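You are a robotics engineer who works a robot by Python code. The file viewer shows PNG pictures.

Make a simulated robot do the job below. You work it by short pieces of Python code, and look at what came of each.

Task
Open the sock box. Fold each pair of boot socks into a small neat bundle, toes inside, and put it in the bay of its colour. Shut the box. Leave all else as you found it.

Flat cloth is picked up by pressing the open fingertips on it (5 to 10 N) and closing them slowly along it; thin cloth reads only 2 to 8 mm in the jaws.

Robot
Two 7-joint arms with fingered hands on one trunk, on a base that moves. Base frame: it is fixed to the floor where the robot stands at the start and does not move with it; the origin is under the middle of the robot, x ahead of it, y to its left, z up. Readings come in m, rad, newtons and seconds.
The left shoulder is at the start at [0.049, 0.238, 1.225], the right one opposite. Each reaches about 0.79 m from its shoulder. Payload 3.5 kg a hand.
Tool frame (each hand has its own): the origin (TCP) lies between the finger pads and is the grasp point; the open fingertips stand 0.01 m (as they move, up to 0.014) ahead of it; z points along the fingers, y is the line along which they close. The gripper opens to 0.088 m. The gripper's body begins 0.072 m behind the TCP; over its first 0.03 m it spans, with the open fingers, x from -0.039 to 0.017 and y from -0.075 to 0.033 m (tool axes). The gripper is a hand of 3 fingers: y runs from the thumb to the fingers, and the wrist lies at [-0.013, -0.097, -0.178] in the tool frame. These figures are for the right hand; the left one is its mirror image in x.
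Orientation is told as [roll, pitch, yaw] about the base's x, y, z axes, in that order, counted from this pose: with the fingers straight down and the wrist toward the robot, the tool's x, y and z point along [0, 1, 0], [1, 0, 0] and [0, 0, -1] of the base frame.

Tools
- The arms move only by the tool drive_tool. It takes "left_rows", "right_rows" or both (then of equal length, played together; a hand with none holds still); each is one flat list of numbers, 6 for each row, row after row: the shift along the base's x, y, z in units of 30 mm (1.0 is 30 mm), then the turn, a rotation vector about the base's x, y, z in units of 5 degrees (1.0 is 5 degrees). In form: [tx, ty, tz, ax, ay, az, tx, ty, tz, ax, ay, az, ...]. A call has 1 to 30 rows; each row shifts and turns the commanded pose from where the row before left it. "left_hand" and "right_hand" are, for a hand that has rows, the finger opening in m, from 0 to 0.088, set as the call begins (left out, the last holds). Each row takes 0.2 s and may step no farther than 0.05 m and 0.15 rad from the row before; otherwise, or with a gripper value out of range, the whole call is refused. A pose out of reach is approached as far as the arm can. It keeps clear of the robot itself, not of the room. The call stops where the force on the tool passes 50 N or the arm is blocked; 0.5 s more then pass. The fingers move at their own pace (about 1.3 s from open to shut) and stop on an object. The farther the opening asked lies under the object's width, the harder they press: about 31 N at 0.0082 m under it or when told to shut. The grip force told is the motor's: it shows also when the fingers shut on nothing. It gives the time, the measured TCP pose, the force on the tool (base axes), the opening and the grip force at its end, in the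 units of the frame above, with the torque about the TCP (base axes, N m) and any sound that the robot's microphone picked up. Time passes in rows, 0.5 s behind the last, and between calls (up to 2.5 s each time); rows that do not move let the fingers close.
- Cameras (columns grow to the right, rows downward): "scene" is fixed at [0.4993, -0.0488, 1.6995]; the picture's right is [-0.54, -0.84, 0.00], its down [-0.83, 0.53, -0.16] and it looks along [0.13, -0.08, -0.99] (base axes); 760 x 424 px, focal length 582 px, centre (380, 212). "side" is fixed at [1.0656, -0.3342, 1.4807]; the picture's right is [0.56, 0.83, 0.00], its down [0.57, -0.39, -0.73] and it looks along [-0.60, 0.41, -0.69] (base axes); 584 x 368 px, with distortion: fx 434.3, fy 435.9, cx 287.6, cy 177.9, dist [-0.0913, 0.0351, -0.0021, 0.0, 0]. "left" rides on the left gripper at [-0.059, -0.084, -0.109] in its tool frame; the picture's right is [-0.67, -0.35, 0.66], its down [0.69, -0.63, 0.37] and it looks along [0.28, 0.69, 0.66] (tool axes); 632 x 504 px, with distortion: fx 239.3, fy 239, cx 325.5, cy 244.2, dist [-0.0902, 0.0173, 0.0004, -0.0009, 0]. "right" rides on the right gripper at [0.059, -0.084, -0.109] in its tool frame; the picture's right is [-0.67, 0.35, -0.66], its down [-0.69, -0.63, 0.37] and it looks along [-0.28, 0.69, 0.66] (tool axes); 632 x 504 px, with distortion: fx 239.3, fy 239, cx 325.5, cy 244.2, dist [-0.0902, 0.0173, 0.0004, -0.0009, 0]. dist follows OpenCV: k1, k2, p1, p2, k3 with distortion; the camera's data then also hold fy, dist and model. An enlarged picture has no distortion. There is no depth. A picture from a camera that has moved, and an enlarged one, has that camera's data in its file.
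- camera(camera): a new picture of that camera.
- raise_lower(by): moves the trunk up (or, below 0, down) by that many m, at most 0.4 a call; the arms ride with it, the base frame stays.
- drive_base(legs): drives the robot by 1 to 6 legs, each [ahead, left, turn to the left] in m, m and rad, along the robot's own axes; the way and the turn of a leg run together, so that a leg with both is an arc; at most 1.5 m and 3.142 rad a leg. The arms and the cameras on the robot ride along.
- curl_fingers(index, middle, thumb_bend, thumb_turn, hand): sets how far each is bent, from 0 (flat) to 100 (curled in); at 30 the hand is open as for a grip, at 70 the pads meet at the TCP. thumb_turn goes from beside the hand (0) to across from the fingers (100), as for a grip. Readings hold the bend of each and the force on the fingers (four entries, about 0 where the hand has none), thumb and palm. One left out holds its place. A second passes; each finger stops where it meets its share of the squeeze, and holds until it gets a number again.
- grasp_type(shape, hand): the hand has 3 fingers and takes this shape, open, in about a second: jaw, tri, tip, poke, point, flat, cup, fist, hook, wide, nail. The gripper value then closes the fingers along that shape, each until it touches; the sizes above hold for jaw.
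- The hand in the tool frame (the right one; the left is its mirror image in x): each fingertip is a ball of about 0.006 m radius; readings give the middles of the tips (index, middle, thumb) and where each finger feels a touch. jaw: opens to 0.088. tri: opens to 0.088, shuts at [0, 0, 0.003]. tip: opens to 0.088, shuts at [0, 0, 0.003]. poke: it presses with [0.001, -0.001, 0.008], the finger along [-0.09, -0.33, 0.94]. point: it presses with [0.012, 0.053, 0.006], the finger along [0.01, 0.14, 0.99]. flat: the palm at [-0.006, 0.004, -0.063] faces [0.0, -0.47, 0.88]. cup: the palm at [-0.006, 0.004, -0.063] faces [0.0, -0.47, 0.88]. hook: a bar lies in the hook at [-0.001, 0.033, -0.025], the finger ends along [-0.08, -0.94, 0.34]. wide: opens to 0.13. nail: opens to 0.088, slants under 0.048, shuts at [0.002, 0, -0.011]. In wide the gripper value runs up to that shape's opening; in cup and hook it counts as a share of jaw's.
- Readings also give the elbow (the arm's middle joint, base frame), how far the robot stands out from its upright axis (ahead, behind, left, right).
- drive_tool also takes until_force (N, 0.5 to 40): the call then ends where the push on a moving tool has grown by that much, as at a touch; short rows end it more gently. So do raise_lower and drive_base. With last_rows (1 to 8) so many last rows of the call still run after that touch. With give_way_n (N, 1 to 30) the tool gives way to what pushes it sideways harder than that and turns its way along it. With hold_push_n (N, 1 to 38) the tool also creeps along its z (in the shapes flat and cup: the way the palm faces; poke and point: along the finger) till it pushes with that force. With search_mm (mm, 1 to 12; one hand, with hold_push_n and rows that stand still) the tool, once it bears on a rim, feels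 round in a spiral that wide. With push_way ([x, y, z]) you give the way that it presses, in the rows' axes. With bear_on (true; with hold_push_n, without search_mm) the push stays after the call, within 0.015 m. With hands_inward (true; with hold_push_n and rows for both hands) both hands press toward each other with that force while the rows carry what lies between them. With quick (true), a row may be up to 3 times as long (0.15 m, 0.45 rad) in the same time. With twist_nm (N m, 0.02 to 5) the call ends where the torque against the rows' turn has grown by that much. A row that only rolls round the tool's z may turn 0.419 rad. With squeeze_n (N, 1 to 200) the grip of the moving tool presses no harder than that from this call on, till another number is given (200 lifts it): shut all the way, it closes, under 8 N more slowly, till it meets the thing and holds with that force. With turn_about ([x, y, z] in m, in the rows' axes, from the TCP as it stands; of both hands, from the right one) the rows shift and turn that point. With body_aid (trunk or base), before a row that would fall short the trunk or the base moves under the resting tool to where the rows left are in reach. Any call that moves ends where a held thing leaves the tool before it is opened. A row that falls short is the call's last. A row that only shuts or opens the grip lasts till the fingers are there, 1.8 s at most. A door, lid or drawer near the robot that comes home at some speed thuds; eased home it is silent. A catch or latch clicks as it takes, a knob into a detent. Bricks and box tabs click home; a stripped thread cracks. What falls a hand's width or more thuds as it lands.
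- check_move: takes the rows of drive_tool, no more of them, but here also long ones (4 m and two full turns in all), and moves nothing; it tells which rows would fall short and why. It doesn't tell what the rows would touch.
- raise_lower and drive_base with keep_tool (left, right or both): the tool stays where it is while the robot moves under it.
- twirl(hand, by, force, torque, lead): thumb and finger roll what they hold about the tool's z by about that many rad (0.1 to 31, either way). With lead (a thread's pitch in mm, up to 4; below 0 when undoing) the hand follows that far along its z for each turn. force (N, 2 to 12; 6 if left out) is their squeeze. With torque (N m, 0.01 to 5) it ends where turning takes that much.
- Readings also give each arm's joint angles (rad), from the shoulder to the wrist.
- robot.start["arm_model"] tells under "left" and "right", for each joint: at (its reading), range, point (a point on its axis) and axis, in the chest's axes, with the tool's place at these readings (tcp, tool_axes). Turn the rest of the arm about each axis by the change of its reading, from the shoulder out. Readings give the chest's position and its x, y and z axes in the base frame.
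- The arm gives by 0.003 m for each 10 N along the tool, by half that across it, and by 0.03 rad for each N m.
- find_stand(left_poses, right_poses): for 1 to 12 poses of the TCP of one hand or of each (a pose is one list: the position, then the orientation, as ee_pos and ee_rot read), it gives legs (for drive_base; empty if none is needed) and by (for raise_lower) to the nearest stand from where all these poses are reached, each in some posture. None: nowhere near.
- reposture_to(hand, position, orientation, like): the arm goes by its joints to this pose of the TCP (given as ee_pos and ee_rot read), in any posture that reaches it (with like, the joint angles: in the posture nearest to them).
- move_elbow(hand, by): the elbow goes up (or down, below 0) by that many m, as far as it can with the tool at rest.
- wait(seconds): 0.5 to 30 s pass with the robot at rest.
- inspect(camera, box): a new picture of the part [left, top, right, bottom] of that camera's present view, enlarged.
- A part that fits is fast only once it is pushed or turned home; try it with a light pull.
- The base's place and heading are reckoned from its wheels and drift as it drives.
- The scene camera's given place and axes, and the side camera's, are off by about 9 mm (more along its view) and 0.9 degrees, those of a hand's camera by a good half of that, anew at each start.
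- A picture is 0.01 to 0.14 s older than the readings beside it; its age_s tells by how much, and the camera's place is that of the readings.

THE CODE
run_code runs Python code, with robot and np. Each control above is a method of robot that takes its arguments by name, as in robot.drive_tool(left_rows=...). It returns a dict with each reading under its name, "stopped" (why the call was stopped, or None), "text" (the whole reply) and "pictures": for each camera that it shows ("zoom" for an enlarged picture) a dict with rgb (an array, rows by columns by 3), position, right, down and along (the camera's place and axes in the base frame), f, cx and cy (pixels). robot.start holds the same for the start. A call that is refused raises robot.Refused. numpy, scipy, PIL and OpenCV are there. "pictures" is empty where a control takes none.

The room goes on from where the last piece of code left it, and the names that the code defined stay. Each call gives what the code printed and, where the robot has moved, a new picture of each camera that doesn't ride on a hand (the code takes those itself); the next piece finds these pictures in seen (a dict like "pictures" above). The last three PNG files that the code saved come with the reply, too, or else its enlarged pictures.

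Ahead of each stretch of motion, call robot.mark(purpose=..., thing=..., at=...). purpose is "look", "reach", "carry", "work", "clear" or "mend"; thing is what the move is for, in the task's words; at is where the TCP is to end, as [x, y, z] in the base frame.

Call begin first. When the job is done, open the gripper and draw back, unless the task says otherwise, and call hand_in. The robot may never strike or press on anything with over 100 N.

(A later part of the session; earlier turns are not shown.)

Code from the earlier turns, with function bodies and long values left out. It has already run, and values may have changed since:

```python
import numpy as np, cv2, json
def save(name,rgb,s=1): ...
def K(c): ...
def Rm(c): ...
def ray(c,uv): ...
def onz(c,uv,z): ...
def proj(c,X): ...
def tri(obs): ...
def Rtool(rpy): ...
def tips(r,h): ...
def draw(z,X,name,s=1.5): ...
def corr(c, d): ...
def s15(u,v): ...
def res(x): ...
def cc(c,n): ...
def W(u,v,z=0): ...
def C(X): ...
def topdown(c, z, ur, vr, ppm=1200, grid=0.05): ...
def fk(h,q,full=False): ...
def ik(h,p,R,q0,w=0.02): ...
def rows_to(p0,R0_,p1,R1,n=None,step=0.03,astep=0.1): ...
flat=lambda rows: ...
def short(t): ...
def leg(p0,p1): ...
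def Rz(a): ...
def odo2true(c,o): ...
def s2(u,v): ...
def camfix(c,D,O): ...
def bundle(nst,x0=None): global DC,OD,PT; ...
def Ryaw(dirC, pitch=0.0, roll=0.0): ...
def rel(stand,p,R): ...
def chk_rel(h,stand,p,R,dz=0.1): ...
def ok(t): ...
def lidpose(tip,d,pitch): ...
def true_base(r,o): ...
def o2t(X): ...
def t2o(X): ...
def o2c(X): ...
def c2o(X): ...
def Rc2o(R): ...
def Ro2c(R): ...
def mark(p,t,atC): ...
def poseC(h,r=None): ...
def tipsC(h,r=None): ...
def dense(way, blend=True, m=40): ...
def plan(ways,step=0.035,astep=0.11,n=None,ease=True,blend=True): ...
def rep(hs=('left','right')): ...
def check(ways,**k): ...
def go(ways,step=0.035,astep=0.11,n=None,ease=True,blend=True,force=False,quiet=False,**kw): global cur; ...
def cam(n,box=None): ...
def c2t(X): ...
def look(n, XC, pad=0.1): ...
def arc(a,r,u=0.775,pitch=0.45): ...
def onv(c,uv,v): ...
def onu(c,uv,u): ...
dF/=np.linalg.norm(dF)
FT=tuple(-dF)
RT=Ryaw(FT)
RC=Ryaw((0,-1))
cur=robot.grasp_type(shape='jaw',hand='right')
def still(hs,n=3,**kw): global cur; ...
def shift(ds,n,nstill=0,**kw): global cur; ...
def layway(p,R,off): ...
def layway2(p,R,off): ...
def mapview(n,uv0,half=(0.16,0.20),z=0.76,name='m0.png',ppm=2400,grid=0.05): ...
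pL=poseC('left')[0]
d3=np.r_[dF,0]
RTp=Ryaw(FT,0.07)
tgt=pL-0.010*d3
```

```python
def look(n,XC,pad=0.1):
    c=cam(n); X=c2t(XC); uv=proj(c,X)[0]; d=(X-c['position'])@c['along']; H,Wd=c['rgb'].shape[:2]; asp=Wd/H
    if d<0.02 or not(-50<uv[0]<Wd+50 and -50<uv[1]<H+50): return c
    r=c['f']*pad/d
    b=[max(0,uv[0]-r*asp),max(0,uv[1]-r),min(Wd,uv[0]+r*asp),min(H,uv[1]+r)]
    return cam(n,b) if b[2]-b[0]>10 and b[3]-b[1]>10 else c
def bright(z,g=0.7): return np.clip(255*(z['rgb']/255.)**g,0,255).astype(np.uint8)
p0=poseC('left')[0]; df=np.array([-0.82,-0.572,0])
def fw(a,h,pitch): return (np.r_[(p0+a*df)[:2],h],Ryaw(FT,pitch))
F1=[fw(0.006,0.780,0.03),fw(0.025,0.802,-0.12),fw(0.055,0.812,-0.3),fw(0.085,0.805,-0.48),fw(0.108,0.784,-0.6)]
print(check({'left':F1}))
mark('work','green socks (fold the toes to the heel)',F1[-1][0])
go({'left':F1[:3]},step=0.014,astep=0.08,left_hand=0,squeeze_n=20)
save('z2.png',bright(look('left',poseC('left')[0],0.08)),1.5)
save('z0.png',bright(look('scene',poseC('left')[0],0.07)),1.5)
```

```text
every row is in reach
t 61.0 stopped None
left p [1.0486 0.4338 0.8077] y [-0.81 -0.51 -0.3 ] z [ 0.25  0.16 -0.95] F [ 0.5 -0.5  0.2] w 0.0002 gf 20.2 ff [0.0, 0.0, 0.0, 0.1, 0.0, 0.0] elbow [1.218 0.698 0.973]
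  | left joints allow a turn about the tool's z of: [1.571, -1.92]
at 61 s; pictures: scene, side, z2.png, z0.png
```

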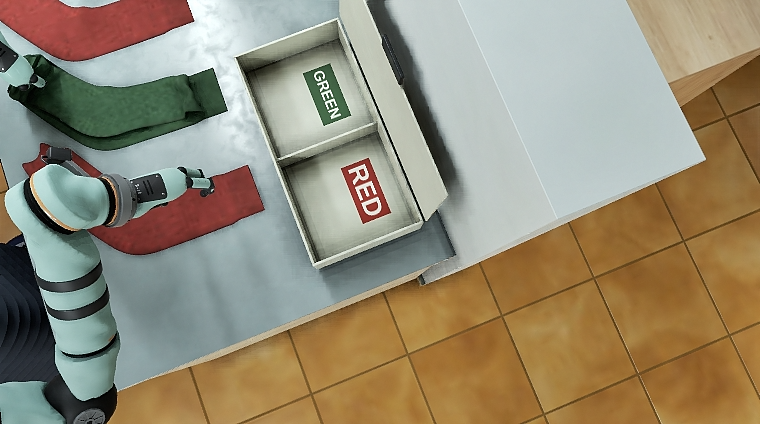

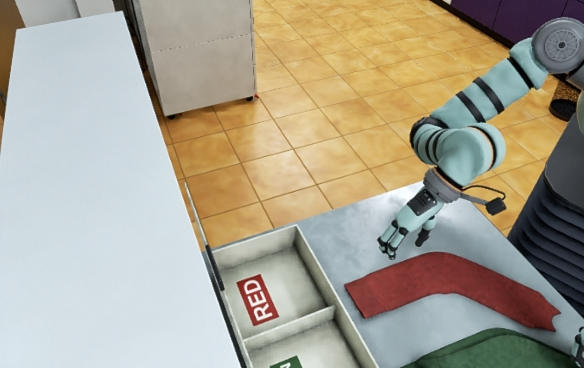

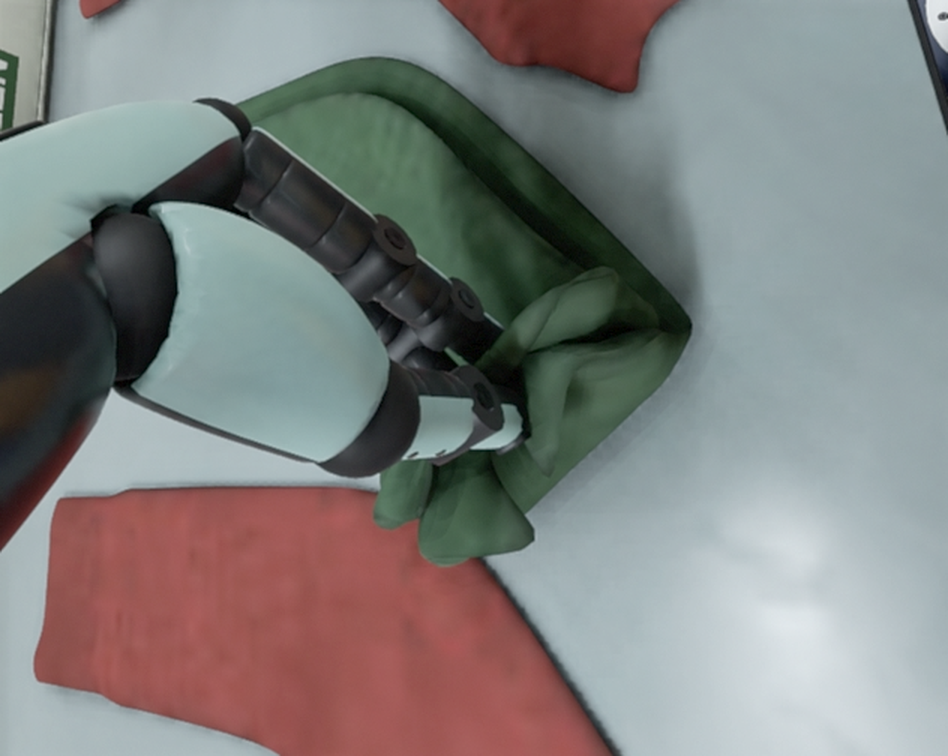

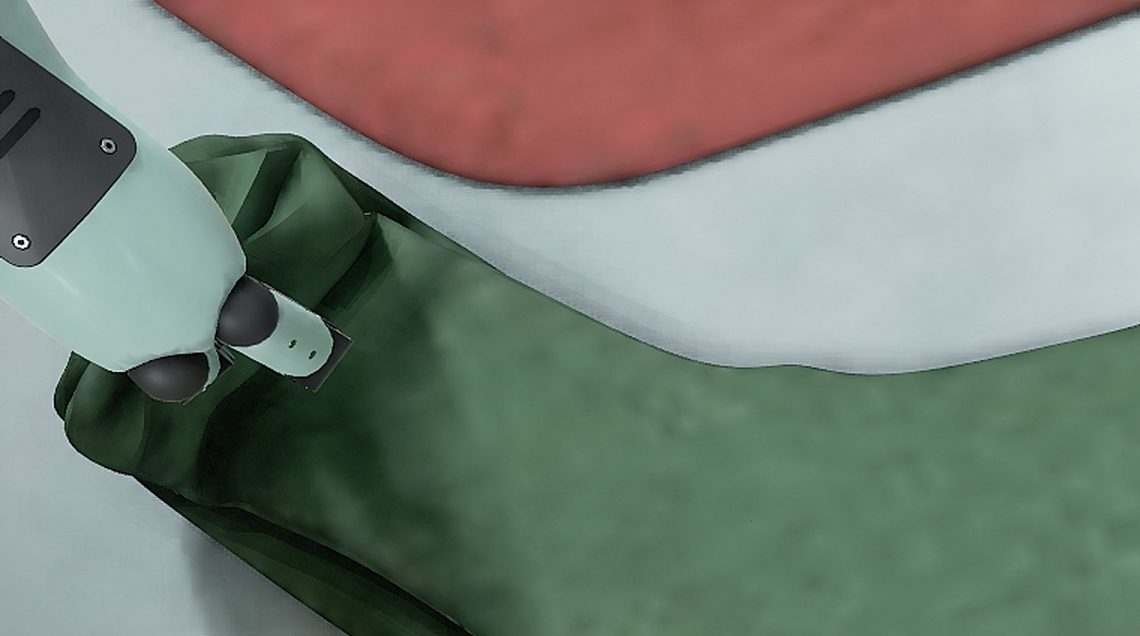

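```python
F1b=[fw(0.088,0.808,-0.48),fw(0.108,0.796,-0.58),fw(0.118,0.783,-0.62)]
go({'left':F1b},step=0.014,astep=0.08)
print(tipsC('left'))
save('z2.png',bright(look('left',poseC('left')[0],0.08)),1.5)
save('z0.png',bright(look('scene',poseC('left')[0],0.08)),1.5)
save('z1.png',bright(look('side',poseC('left')[0],0.10)),1.5)
```

```text
t 62.9 stopped None
left p [0.994  0.3986 0.7837] y [-0.69 -0.43 -0.58] z [ 0.5   0.3  -0.81] F [ 0.4  0.6 -0.8] w 0.0002 gf 19.8 ff [0.0, 0.0, 0.0, 0.0, 0.1, 0.1] elbow [1.122 0.627 1.   ]
  | left joints allow a turn about the tool's z of: [0.524, -2.269]
[[0.9917 0.403  0.7803]
 [0.9998 0.3907 0.7808]
 [1.0067 0.4043 0.7883]]
at 63 s; pictures: scene, side, z2.png, z0.png, z1.png
```

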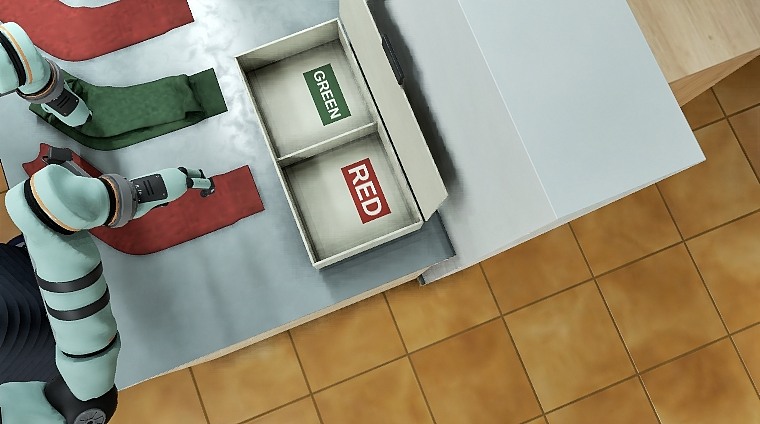

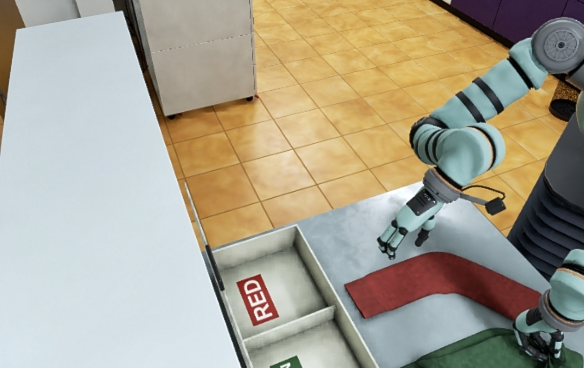

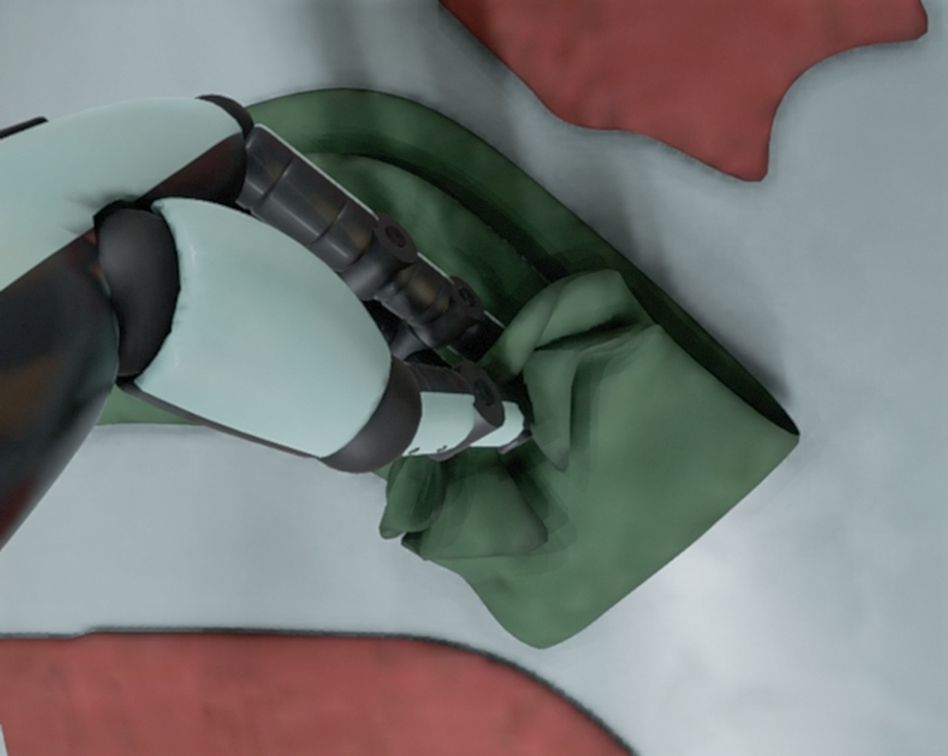

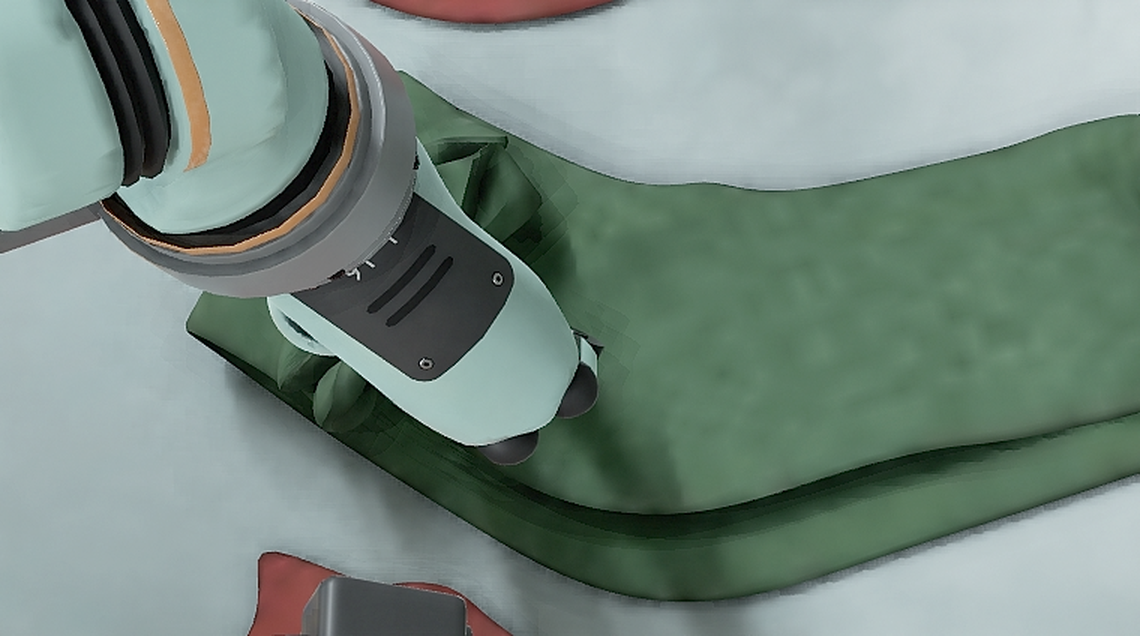

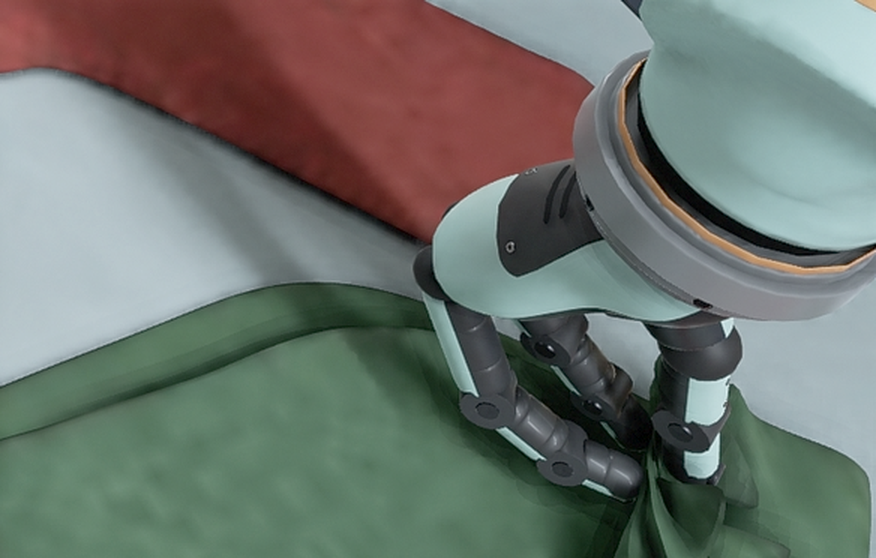

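```python
mark('clear','green socks (let the toes go)',fw(0.135,0.82,-0.45)[0])
go({'left':[fw(0.122,0.787,-0.62)]},n=2,ease=False,left_hand=0.03,quiet=True)
mark('reach','green socks (edge of the toe fold)',fw(0.06,0.835,0)[0])
go({'left':[fw(0.138,0.808,-0.55),fw(0.125,0.83,-0.4),fw(0.055,0.835,0.0)]},step=0.025,astep=0.1,left_hand=0.05)
mapview('scene',(1.0,0.33),(0.13,0.18),0.765)
save('z2.png',bright(look('left',(1.0,0.40,0.77),0.09)),1.5)
save('z1.png',bright(look('side',(0.99,0.39,0.77),0.08)),1.5)
```

```text
t 66.8 stopped None
left p [1.0448 0.4315 0.8339] y [-0.85 -0.53  0.  ] z [-0.01  0.   -1.  ] F [-0.2  1.3 -0.3] w 0.0498 gf 0.0 ff [0.0, 0.1, 0.0, 0.1, 0.0, 0.0] elbow [1.234 0.738 0.95 ]
  | left joints allow a turn about the tool's z of: [1.571, -1.92]
at 67 s; pictures: scene, side, m0.png, z2.png, z1.png
```

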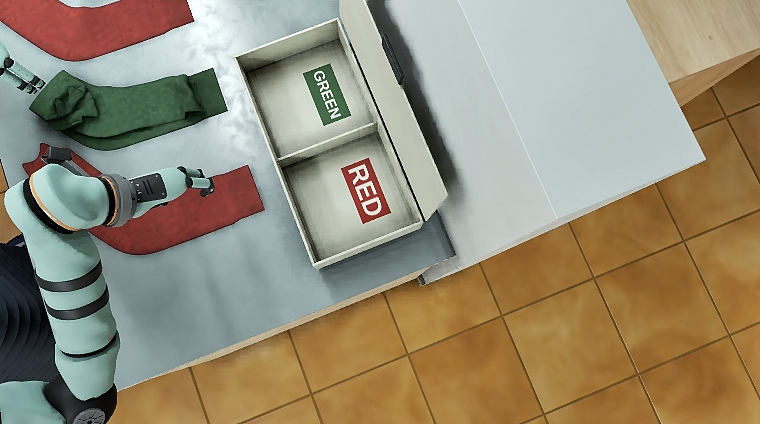

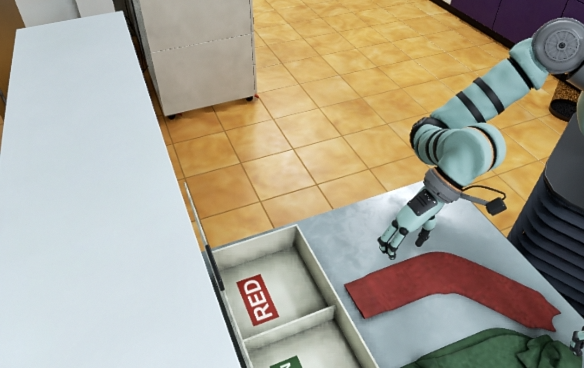

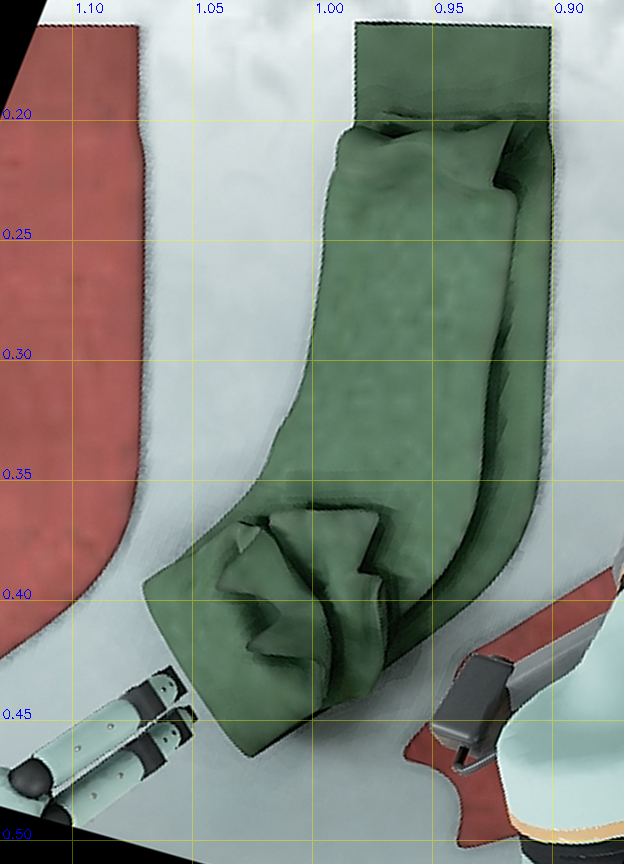

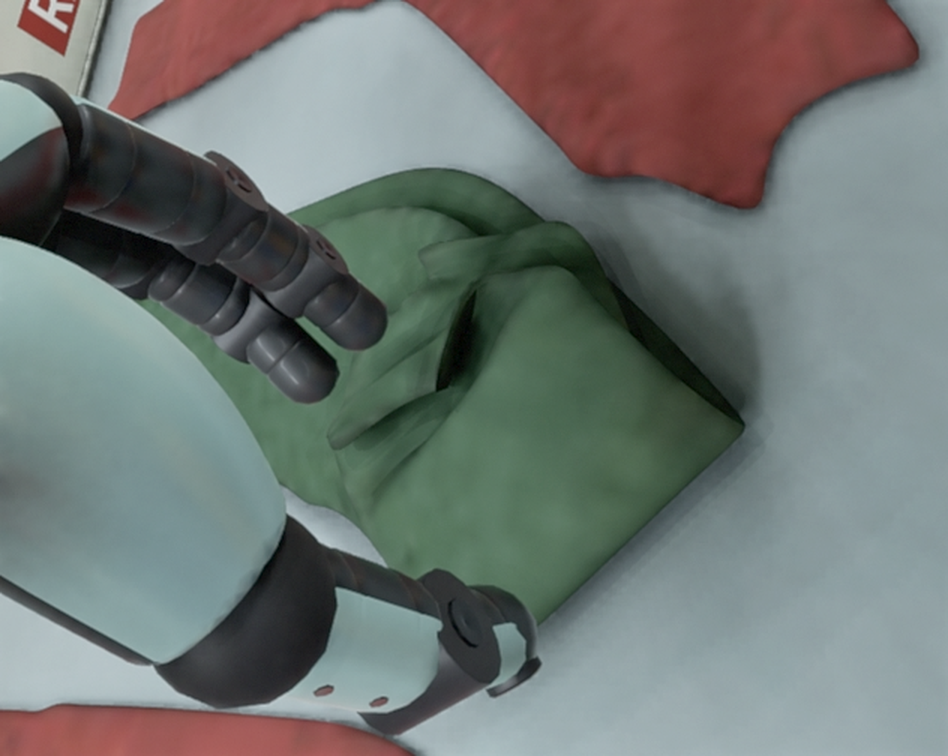

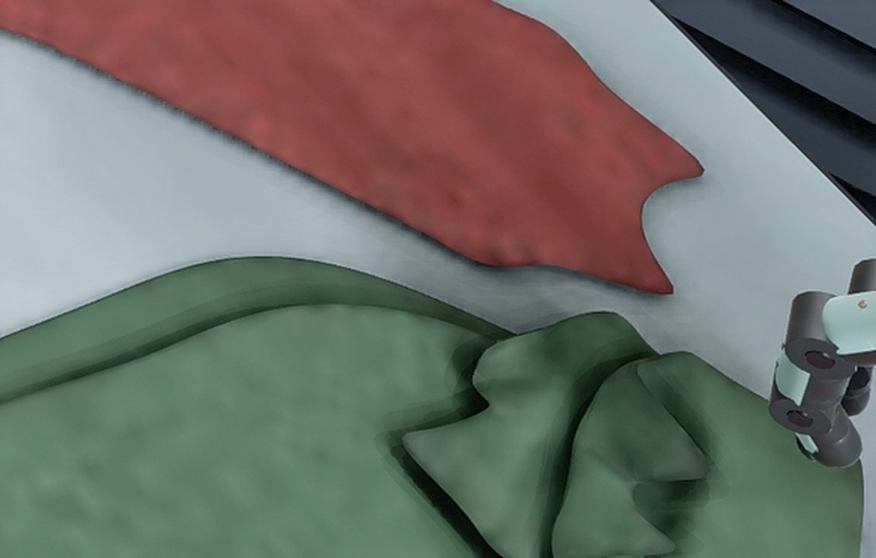

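```python
E=np.array([1.0475,0.429,0]); 
pg=E-0.005*d3   # tips 0.040 apart: thumb 15 mm beyond the edge, fingers 25 mm inside
Pst=E-0.020*d3; Pen=np.array([0.953,0.296,0])
def f2(f,h,pitch,yawf):
    a0=np.arctan2(FT[1],FT[0]); a1=np.arctan2(-1,-0.08); a=a0+(a1-a0)*yawf
    p=Pst+(Pen-Pst)*f; return (np.array([p[0],p[1],h]),Ryaw((np.cos(a),np.sin(a)),pitch))
F2=[f2(0.04,0.785,0,0.03),f2(0.2,0.815,-0.08,0.2),f2(0.5,0.830,-0.22,0.5),f2(0.78,0.820,-0.35,0.82),f2(0.94,0.803,-0.42,0.97),f2(1,0.790,-0.45,1)]
print(check({'left':[((pg[0],pg[1],0.765),RT)]+F2}))
mark('reach','green socks (edge of the toe fold)',(pg[0],pg[1],0.762))
go({'left':[((pg[0]+0.003,pg[1]+0.002,0.80),RT),((pg[0],pg[1],0.772),RT)]},step=0.02,left_hand=0.028)
save('z2.png',bright(look('left',E+[0,0,0.765],0.06)),1.5)
save('z0.png',bright(look('scene',E+[0,0,0.765],0.05)),1.5)
```

```text
left hand would fall short: row 14 (row 14: the arm is stretched; short by 0.008 m and 0.017 rad; the last pose is in reach with the trunk moved by -0.1 m; )
t 68.3 stopped None
left p [1.0433 0.4286 0.7716] y [-0.85 -0.53 -0.  ] z [-0.  0. -1.] F [-0.5  0.3  0.8] w 0.0262 gf 0.1 ff [0.0, 0.0, 0.0, 0.1, 0.0, 0.1] elbow [1.218 0.745 0.917]
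  | left joints allow a turn about the tool's z of: [3.84, -2.443]
at 68 s; pictures: scene, side, z2.png, z0.png
```

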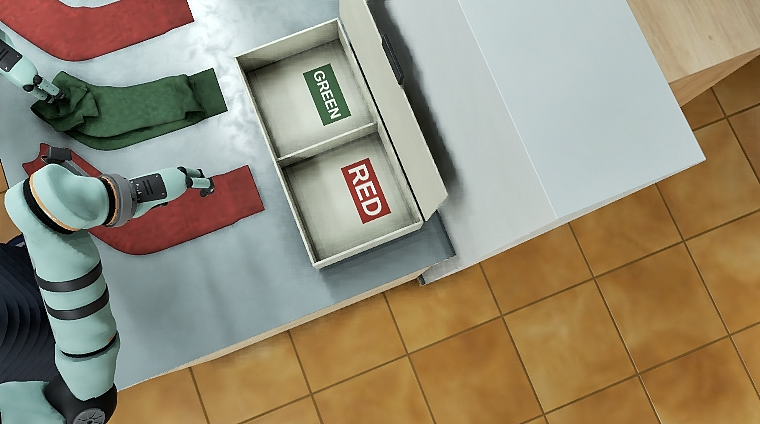

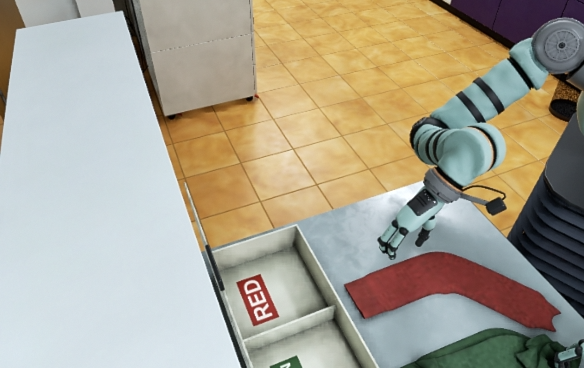

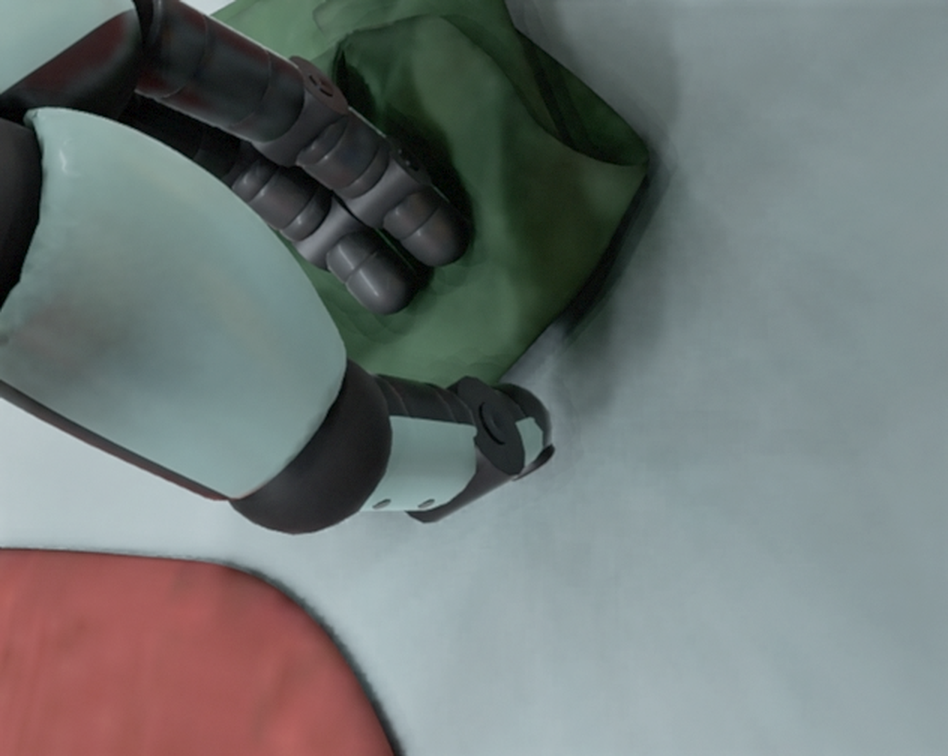

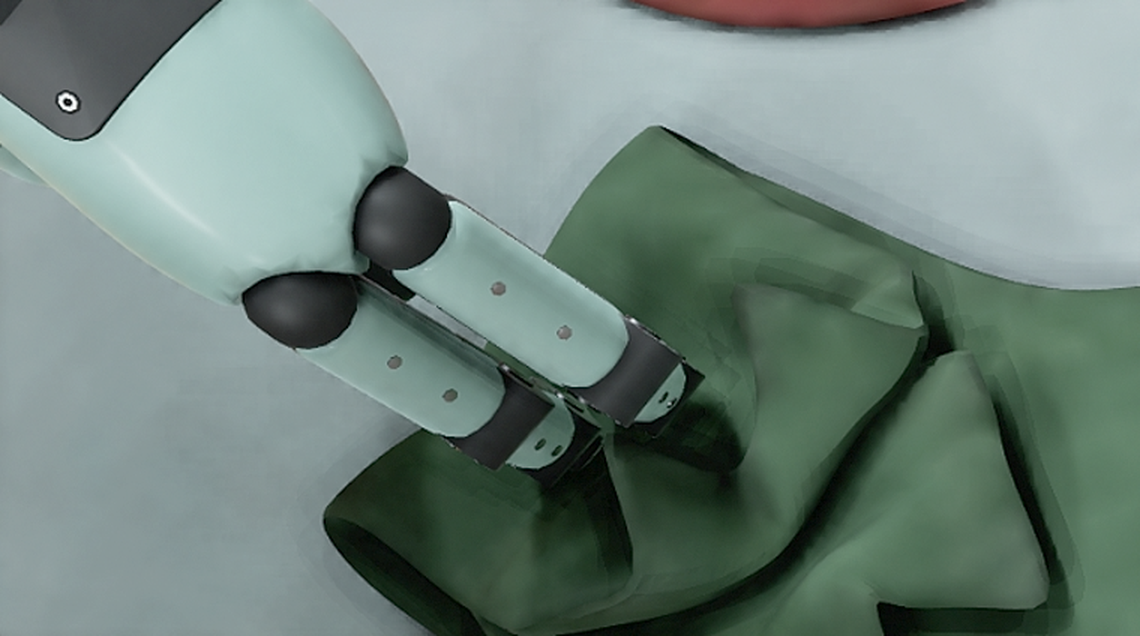

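```python
mark('work','green socks (pinch the folded edge)',(Pst[0],Pst[1],0.762))
go({'left':[((pg[0],pg[1]+0.001,0.757),Ryaw(FT,0.04))]},n=4,ease=False,until_force=4)
still(['left'],2,hold_push_n=7); print(tipsC('left'))
shift({'left':-0.010*d3},4,3,hold_push_n=7,left_hand=0,squeeze_n=7.5); print(tipsC('left'))
save('z2.png',bright(look('left',poseC('left')[0],0.07)),1.5)
save('z0.png',bright(look('scene',poseC('left')[0],0.06)),1.5)
```

```text
t 69.7 stopped stopped in row 4 (left hand): the force on the tool changed by as much as was asked; the commanded pose now lies on the row's line, as far along as the tool got
left p [1.0422 0.4264 0.7663] y [-0.85 -0.53  0.03] z [-0.02 -0.02 -1.  ] F [-0.5  0.2  1.8] w 0.029 gf 0.0 ff [0.1, 0.0, 0.1, 0.0, 0.0, 0.0] elbow [1.213 0.749 0.915]
  | left joints allow a turn about the tool's z of: [3.665, -2.443]
  | stopped in row 4 (left hand): the force on the tool changed by as much as was asked; the commanded pose now lies on the row's line, as far along as the tool got
t 70.3 stopped None
left p [1.0411 0.427  0.7663] y [-0.85 -0.53  0.03] z [-0.03 -0.02 -1.  ] F [1.2 0.6 4.2] w 0.0278 gf 0.0 ff [0.0, 0.1, 0.1, 0.1, 0.1, 0.1] elbow [1.212 0.751 0.912]
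  | left joints allow a turn about the tool's z of: [3.665, -2.443]
[[1.0212 0.4205 0.7636]
 [1.0287 0.4089 0.7642]
 [1.0585 0.4376 0.7628]]
t 72.2 stopped None
left p [1.0327 0.4201 0.7649] y [-0.85 -0.53  0.03] z [-0.02 -0.02 -1.  ] F [-1.1  1.   6.2] w 0.0002 gf 7.8 ff [0.0, 0.0, 0.1, 0.1, 0.1, 0.0] elbow [1.204 0.742 0.91 ]
  | left joints allow a turn about the tool's z of: [3.665, -2.443]
[[1.0305 0.425  0.7633]
 [1.0352 0.4094 0.7609]
 [1.0381 0.424  0.7609]]
at 73 s; pictures: scene, side, z2.png, z0.png
```

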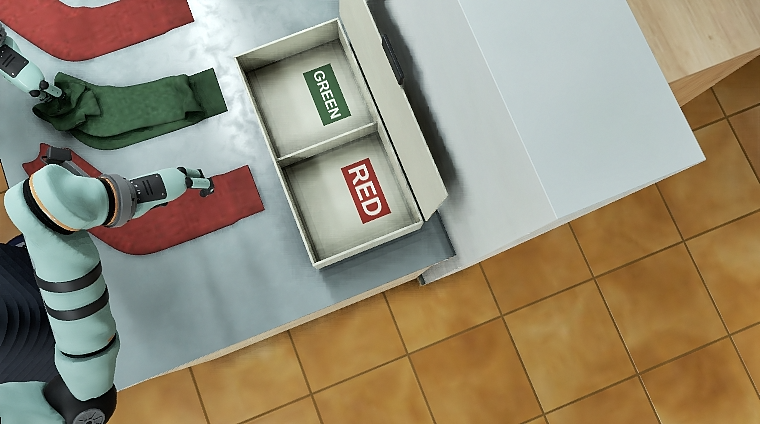

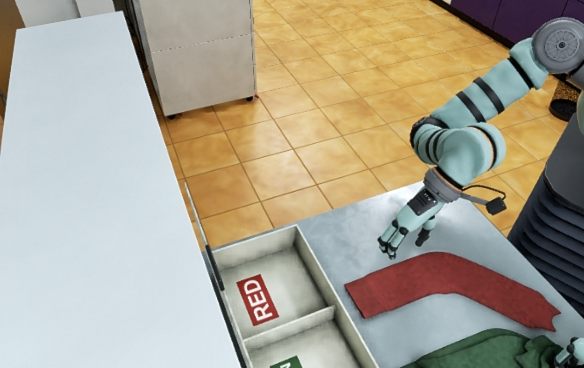

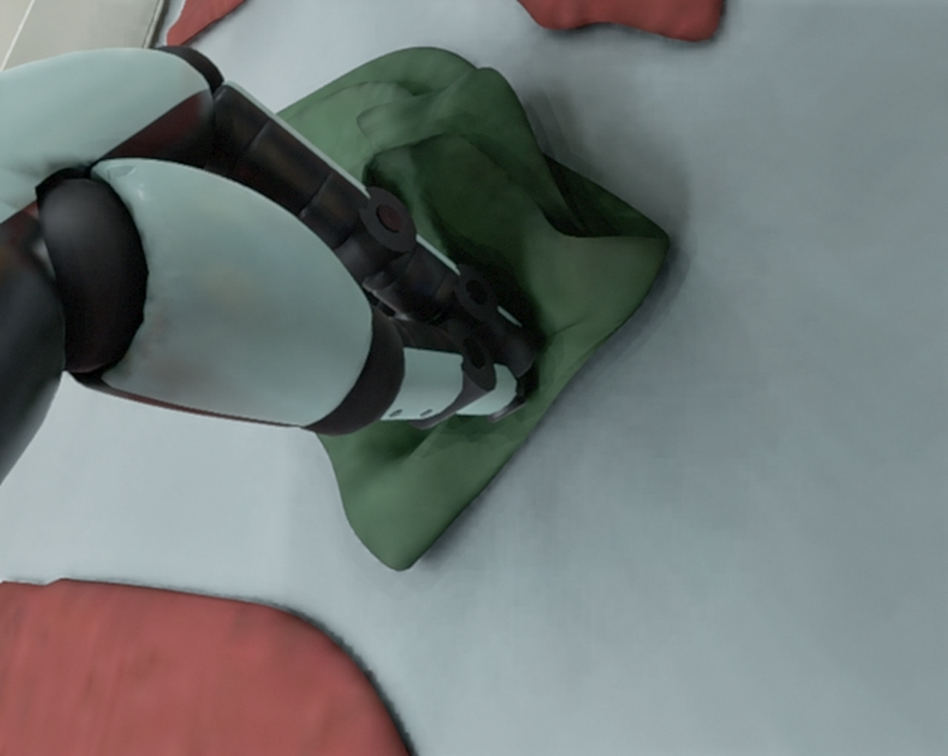

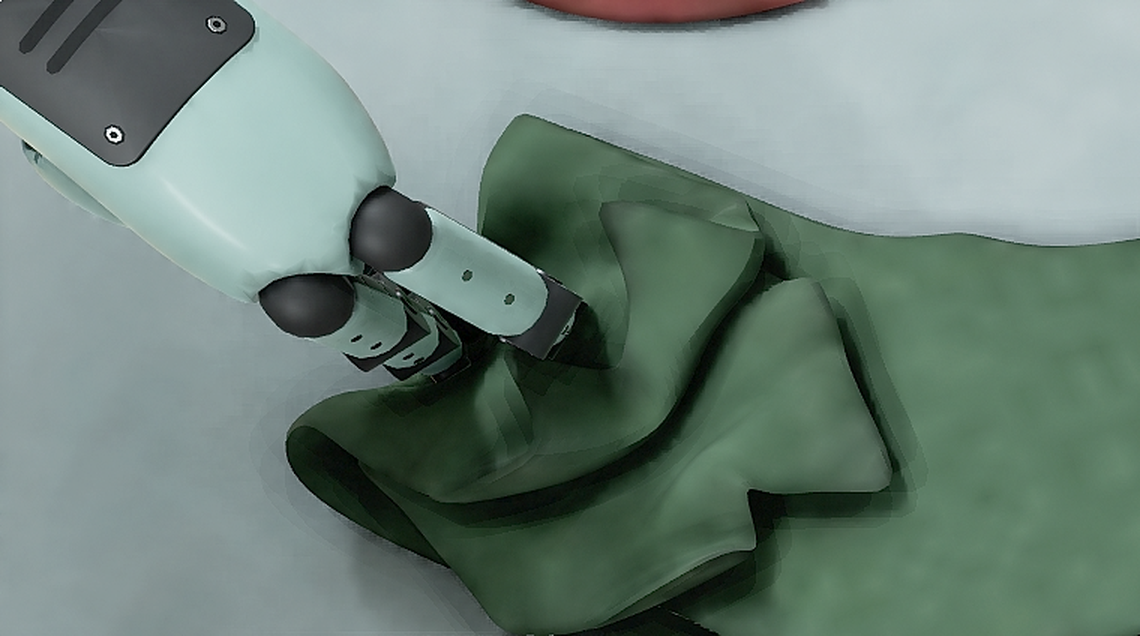

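```python
Pst=np.r_[poseC('left')[0][:2],0]; Pen=np.array([0.953,0.297,0])
def f2(f,h,pitch,yawf):
    a0=np.arctan2(FT[1],FT[0]); a1=np.arctan2(-1,-0.12); a=a0+(a1-a0)*yawf
    p=Pst+(Pen-Pst)*f; return (np.array([p[0],p[1],h]),Ryaw((np.cos(a),np.sin(a)),pitch))
F2=[f2(0.03,0.785,0,0.03),f2(0.12,0.805,-0.04,0.12),f2(0.3,0.824,-0.12,0.3),f2(0.52,0.830,-0.2,0.52),f2(0.78,0.820,-0.28,0.82),f2(0.94,0.803,-0.32,0.97),f2(1,0.790,-0.35,1)]
print(check({'left':F2}))
mark('work','green socks (fold the foot onto the leg)',F2[-1][0])
go({'left':F2[:2]},step=0.012,astep=0.08,left_hand=0,squeeze_n=20)
save('z2.png',bright(look('left',poseC('left')[0],0.08)),1.5)
save('z0.png',bright(look('scene',poseC('left')[0]-[0.02,0.02,0],0.07)),1.5)
```

```text
every row is in reach
t 74.3 stopped None
left p [1.0224 0.4059 0.8033] y [-0.79 -0.62 -0.03] z [ 0.03  0.02 -1.  ] F [-0.8 -0.2 -0.4] w 0.0002 gf 20.4 ff [0.0, 0.0, 0.1, 0.1, 0.0, 0.0] elbow [1.207 0.717 0.939]
  | left joints allow a turn about the tool's z of: [1.571, -2.269]
at 76 s; pictures: scene, side, z2.png, z0.png
```

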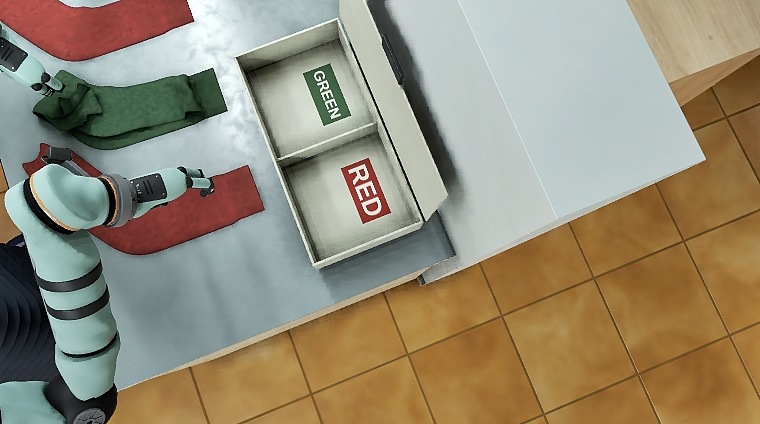

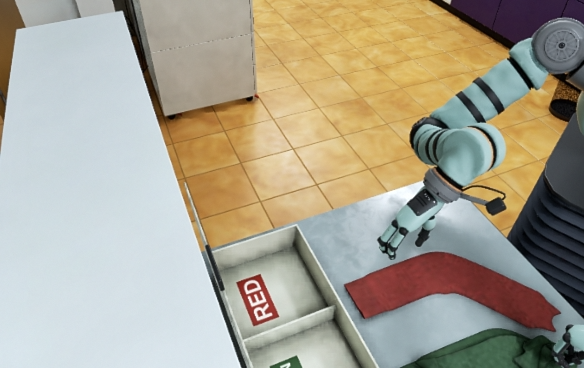

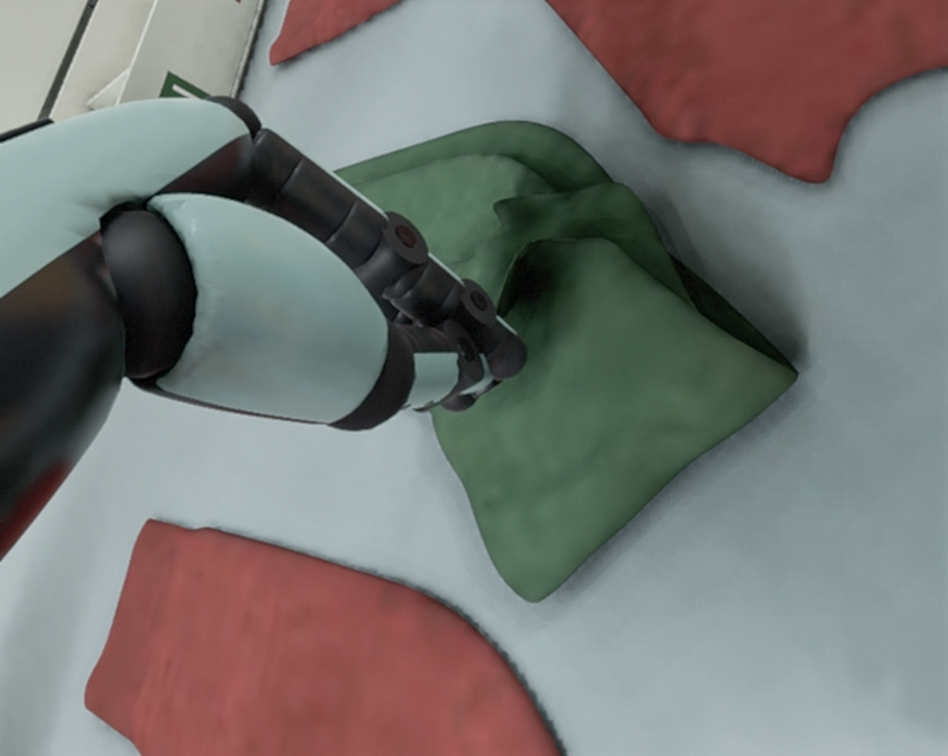

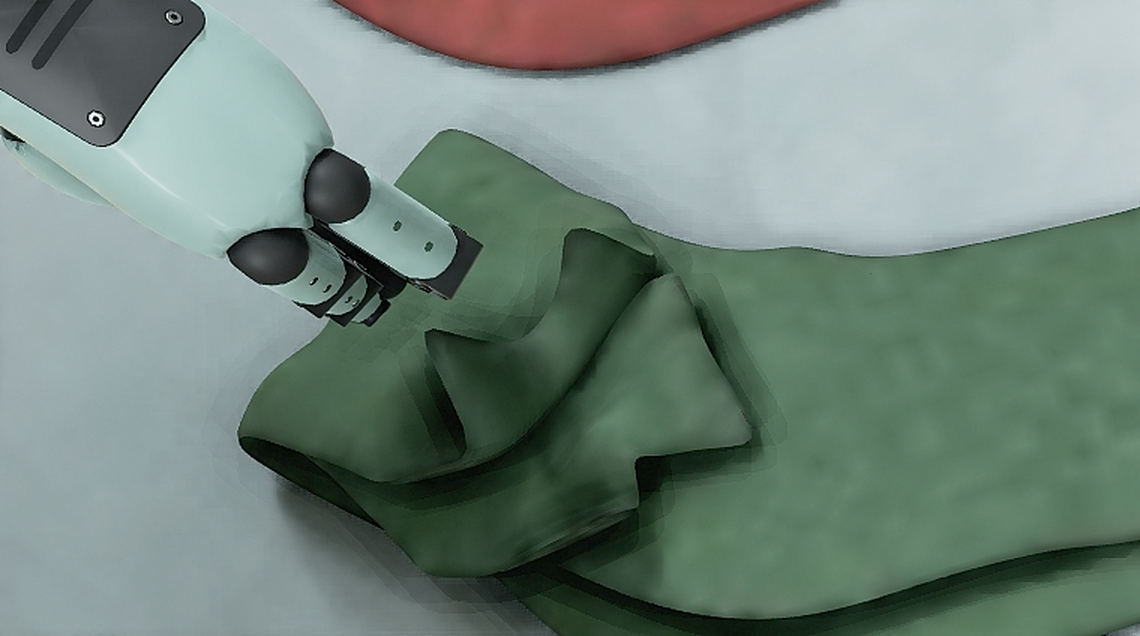

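```python
zl=look('left',poseC('left')[0],0.08); zs=look('scene',poseC('left')[0]-[0.02,0.02,0],0.07)
for a,b in [((797,375),(240,435)),((535,602),(450,130))]:
    X,e=tri([(zl,s15(*a)),(zs,s15(*b))]); print(C(X),e)
print(C(onz(zl,s15(672,478),0.76)))
print(cur['left_fingertips'],cur['left_bend'])
zd=look('side',(1.0,0.39,0.77),0.06); save('z1.png',bright(zd),1.5)
```

```text
[1.0183 0.4628 0.7637] [array([-4.5,  3.8]), array([-2.9,  4.7])]
[1.0737 0.3978 0.7598] [array([-1.5,  2.2]), array([0.2, 2.9])]
[1.04   0.4347 0.76  ]
[[-0.0053, -0.0007, 0.0016], [0.0077, 0.0019, 0.0027], [0.0009, 0.0011, 0.0015]] [72.0, 71.0, 70.0, 100.0]
at 78 s; pictures: z1.png
```

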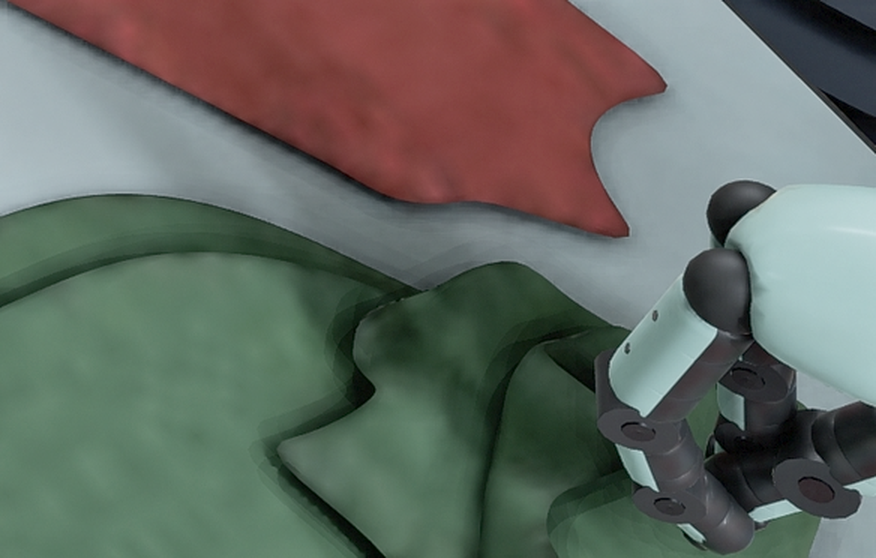

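```python
E=np.array([1.044,0.429,0]); dE=np.array([0.81,0.586,0]); Rg=Ryaw(-dE[:2],0.27)
th=E+0.015*dE+[0,0,0.7577]; pg=th-Rg@np.array([0,-0.027,0.003]); print(pg)
mark('mend','green socks (grip the folded edge again)',pg)
go({'left':[(pg+[0.004,0.003,0.028],Ryaw(-dE[:2],0.2)),(pg+[0,0,0.006],Rg)]},step=0.012,astep=0.06,left_hand=0.042)
go({'left':[(pg+[0,0,-0.003],Rg)]},n=3,ease=False,until_force=3)
still(['left'],2,hold_push_n=6); print(tipsC('left'))
save('z1.png',bright(look('left',poseC('left')[0],0.06)),1.5)
shift({'left':-0.017*dE+[0,0,-0.004]},5,3,hold_push_n=6,left_hand=0,squeeze_n=7.5); print(tipsC('left'))
save('z2.png',bright(look('left',poseC('left')[0],0.06)),1.5)
save('z0.png',bright(look('scene',poseC('left')[0],0.06)),1.5)
```

```text
[1.0357 0.423  0.7678]
t 80.2 stopped None
left p [1.0373 0.4242 0.7755] y [-0.78 -0.57  0.26] z [-0.21 -0.16 -0.96] F [-0.7 -0.7  0.6] w 0.0413 gf 0.0 ff [0.1, 0.0, 0.0, 0.0, 0.1, 0.0] elbow [1.209 0.777 0.887]
  | left joints allow a turn about the tool's z of: [3.665, -2.094]
t 81.4 stopped stopped in row 3 (left hand): the force on the tool changed by as much as was asked; the commanded pose now lies on the row's line, as far along as the tool got
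left p [1.0371 0.4226 0.7685] y [-0.78 -0.57  0.26] z [-0.21 -0.15 -0.96] F [-0.9 -0.3  1.6] w 0.0415 gf 0.1 ff [0.1, 0.2, 0.0, 0.1, 1.3, 0.1] elbow [1.208 0.779 0.885]
  | left_touch: [-, -, [-0.0019, -0.0311, 0.0094]]
  | left joints allow a turn about the tool's z of: [3.665, -2.094]
  | stopped in row 3 (left hand): the force on the tool changed by as much as was asked; the commanded pose now lies on the row's line, as far along as the tool got
t 82.4 stopped None
left p [1.0369 0.423  0.7686] y [-0.78 -0.57  0.26] z [-0.21 -0.15 -0.97] F [1.5 0.1 6. ] w 0.0422 gf 0.0 ff [0.0, 0.0, 0.1, 0.1, 6.0, 0.1] elbow [1.207 0.779 0.886]
  | left_touch: [-, -, [-0.0033, -0.0306, 0.0094]]
  | left joints allow a turn about the tool's z of: [3.665, -2.094]
[[1.0124 0.4112 0.7726]
 [1.0205 0.3992 0.7732]
 [1.0584 0.4386 0.7579]]
t 84.5 stopped None
left p [1.0219 0.4129 0.7655] y [-0.78 -0.56  0.26] z [-0.21 -0.16 -0.96] F [-1.  -0.6  9.4] w 0.0 gf 7.9 ff [0.0, 0.0, 0.0, 0.1, 0.1, 0.1] elbow [1.196 0.766 0.881]
  | left joints allow a turn about the tool's z of: [3.665, -2.094]
[[1.0164 0.4146 0.7621]
 [1.0227 0.4003 0.7624]
 [1.0314 0.4183 0.7583]]
at 85 s; pictures: scene, side, z1.png, z2.png, z0.png
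```

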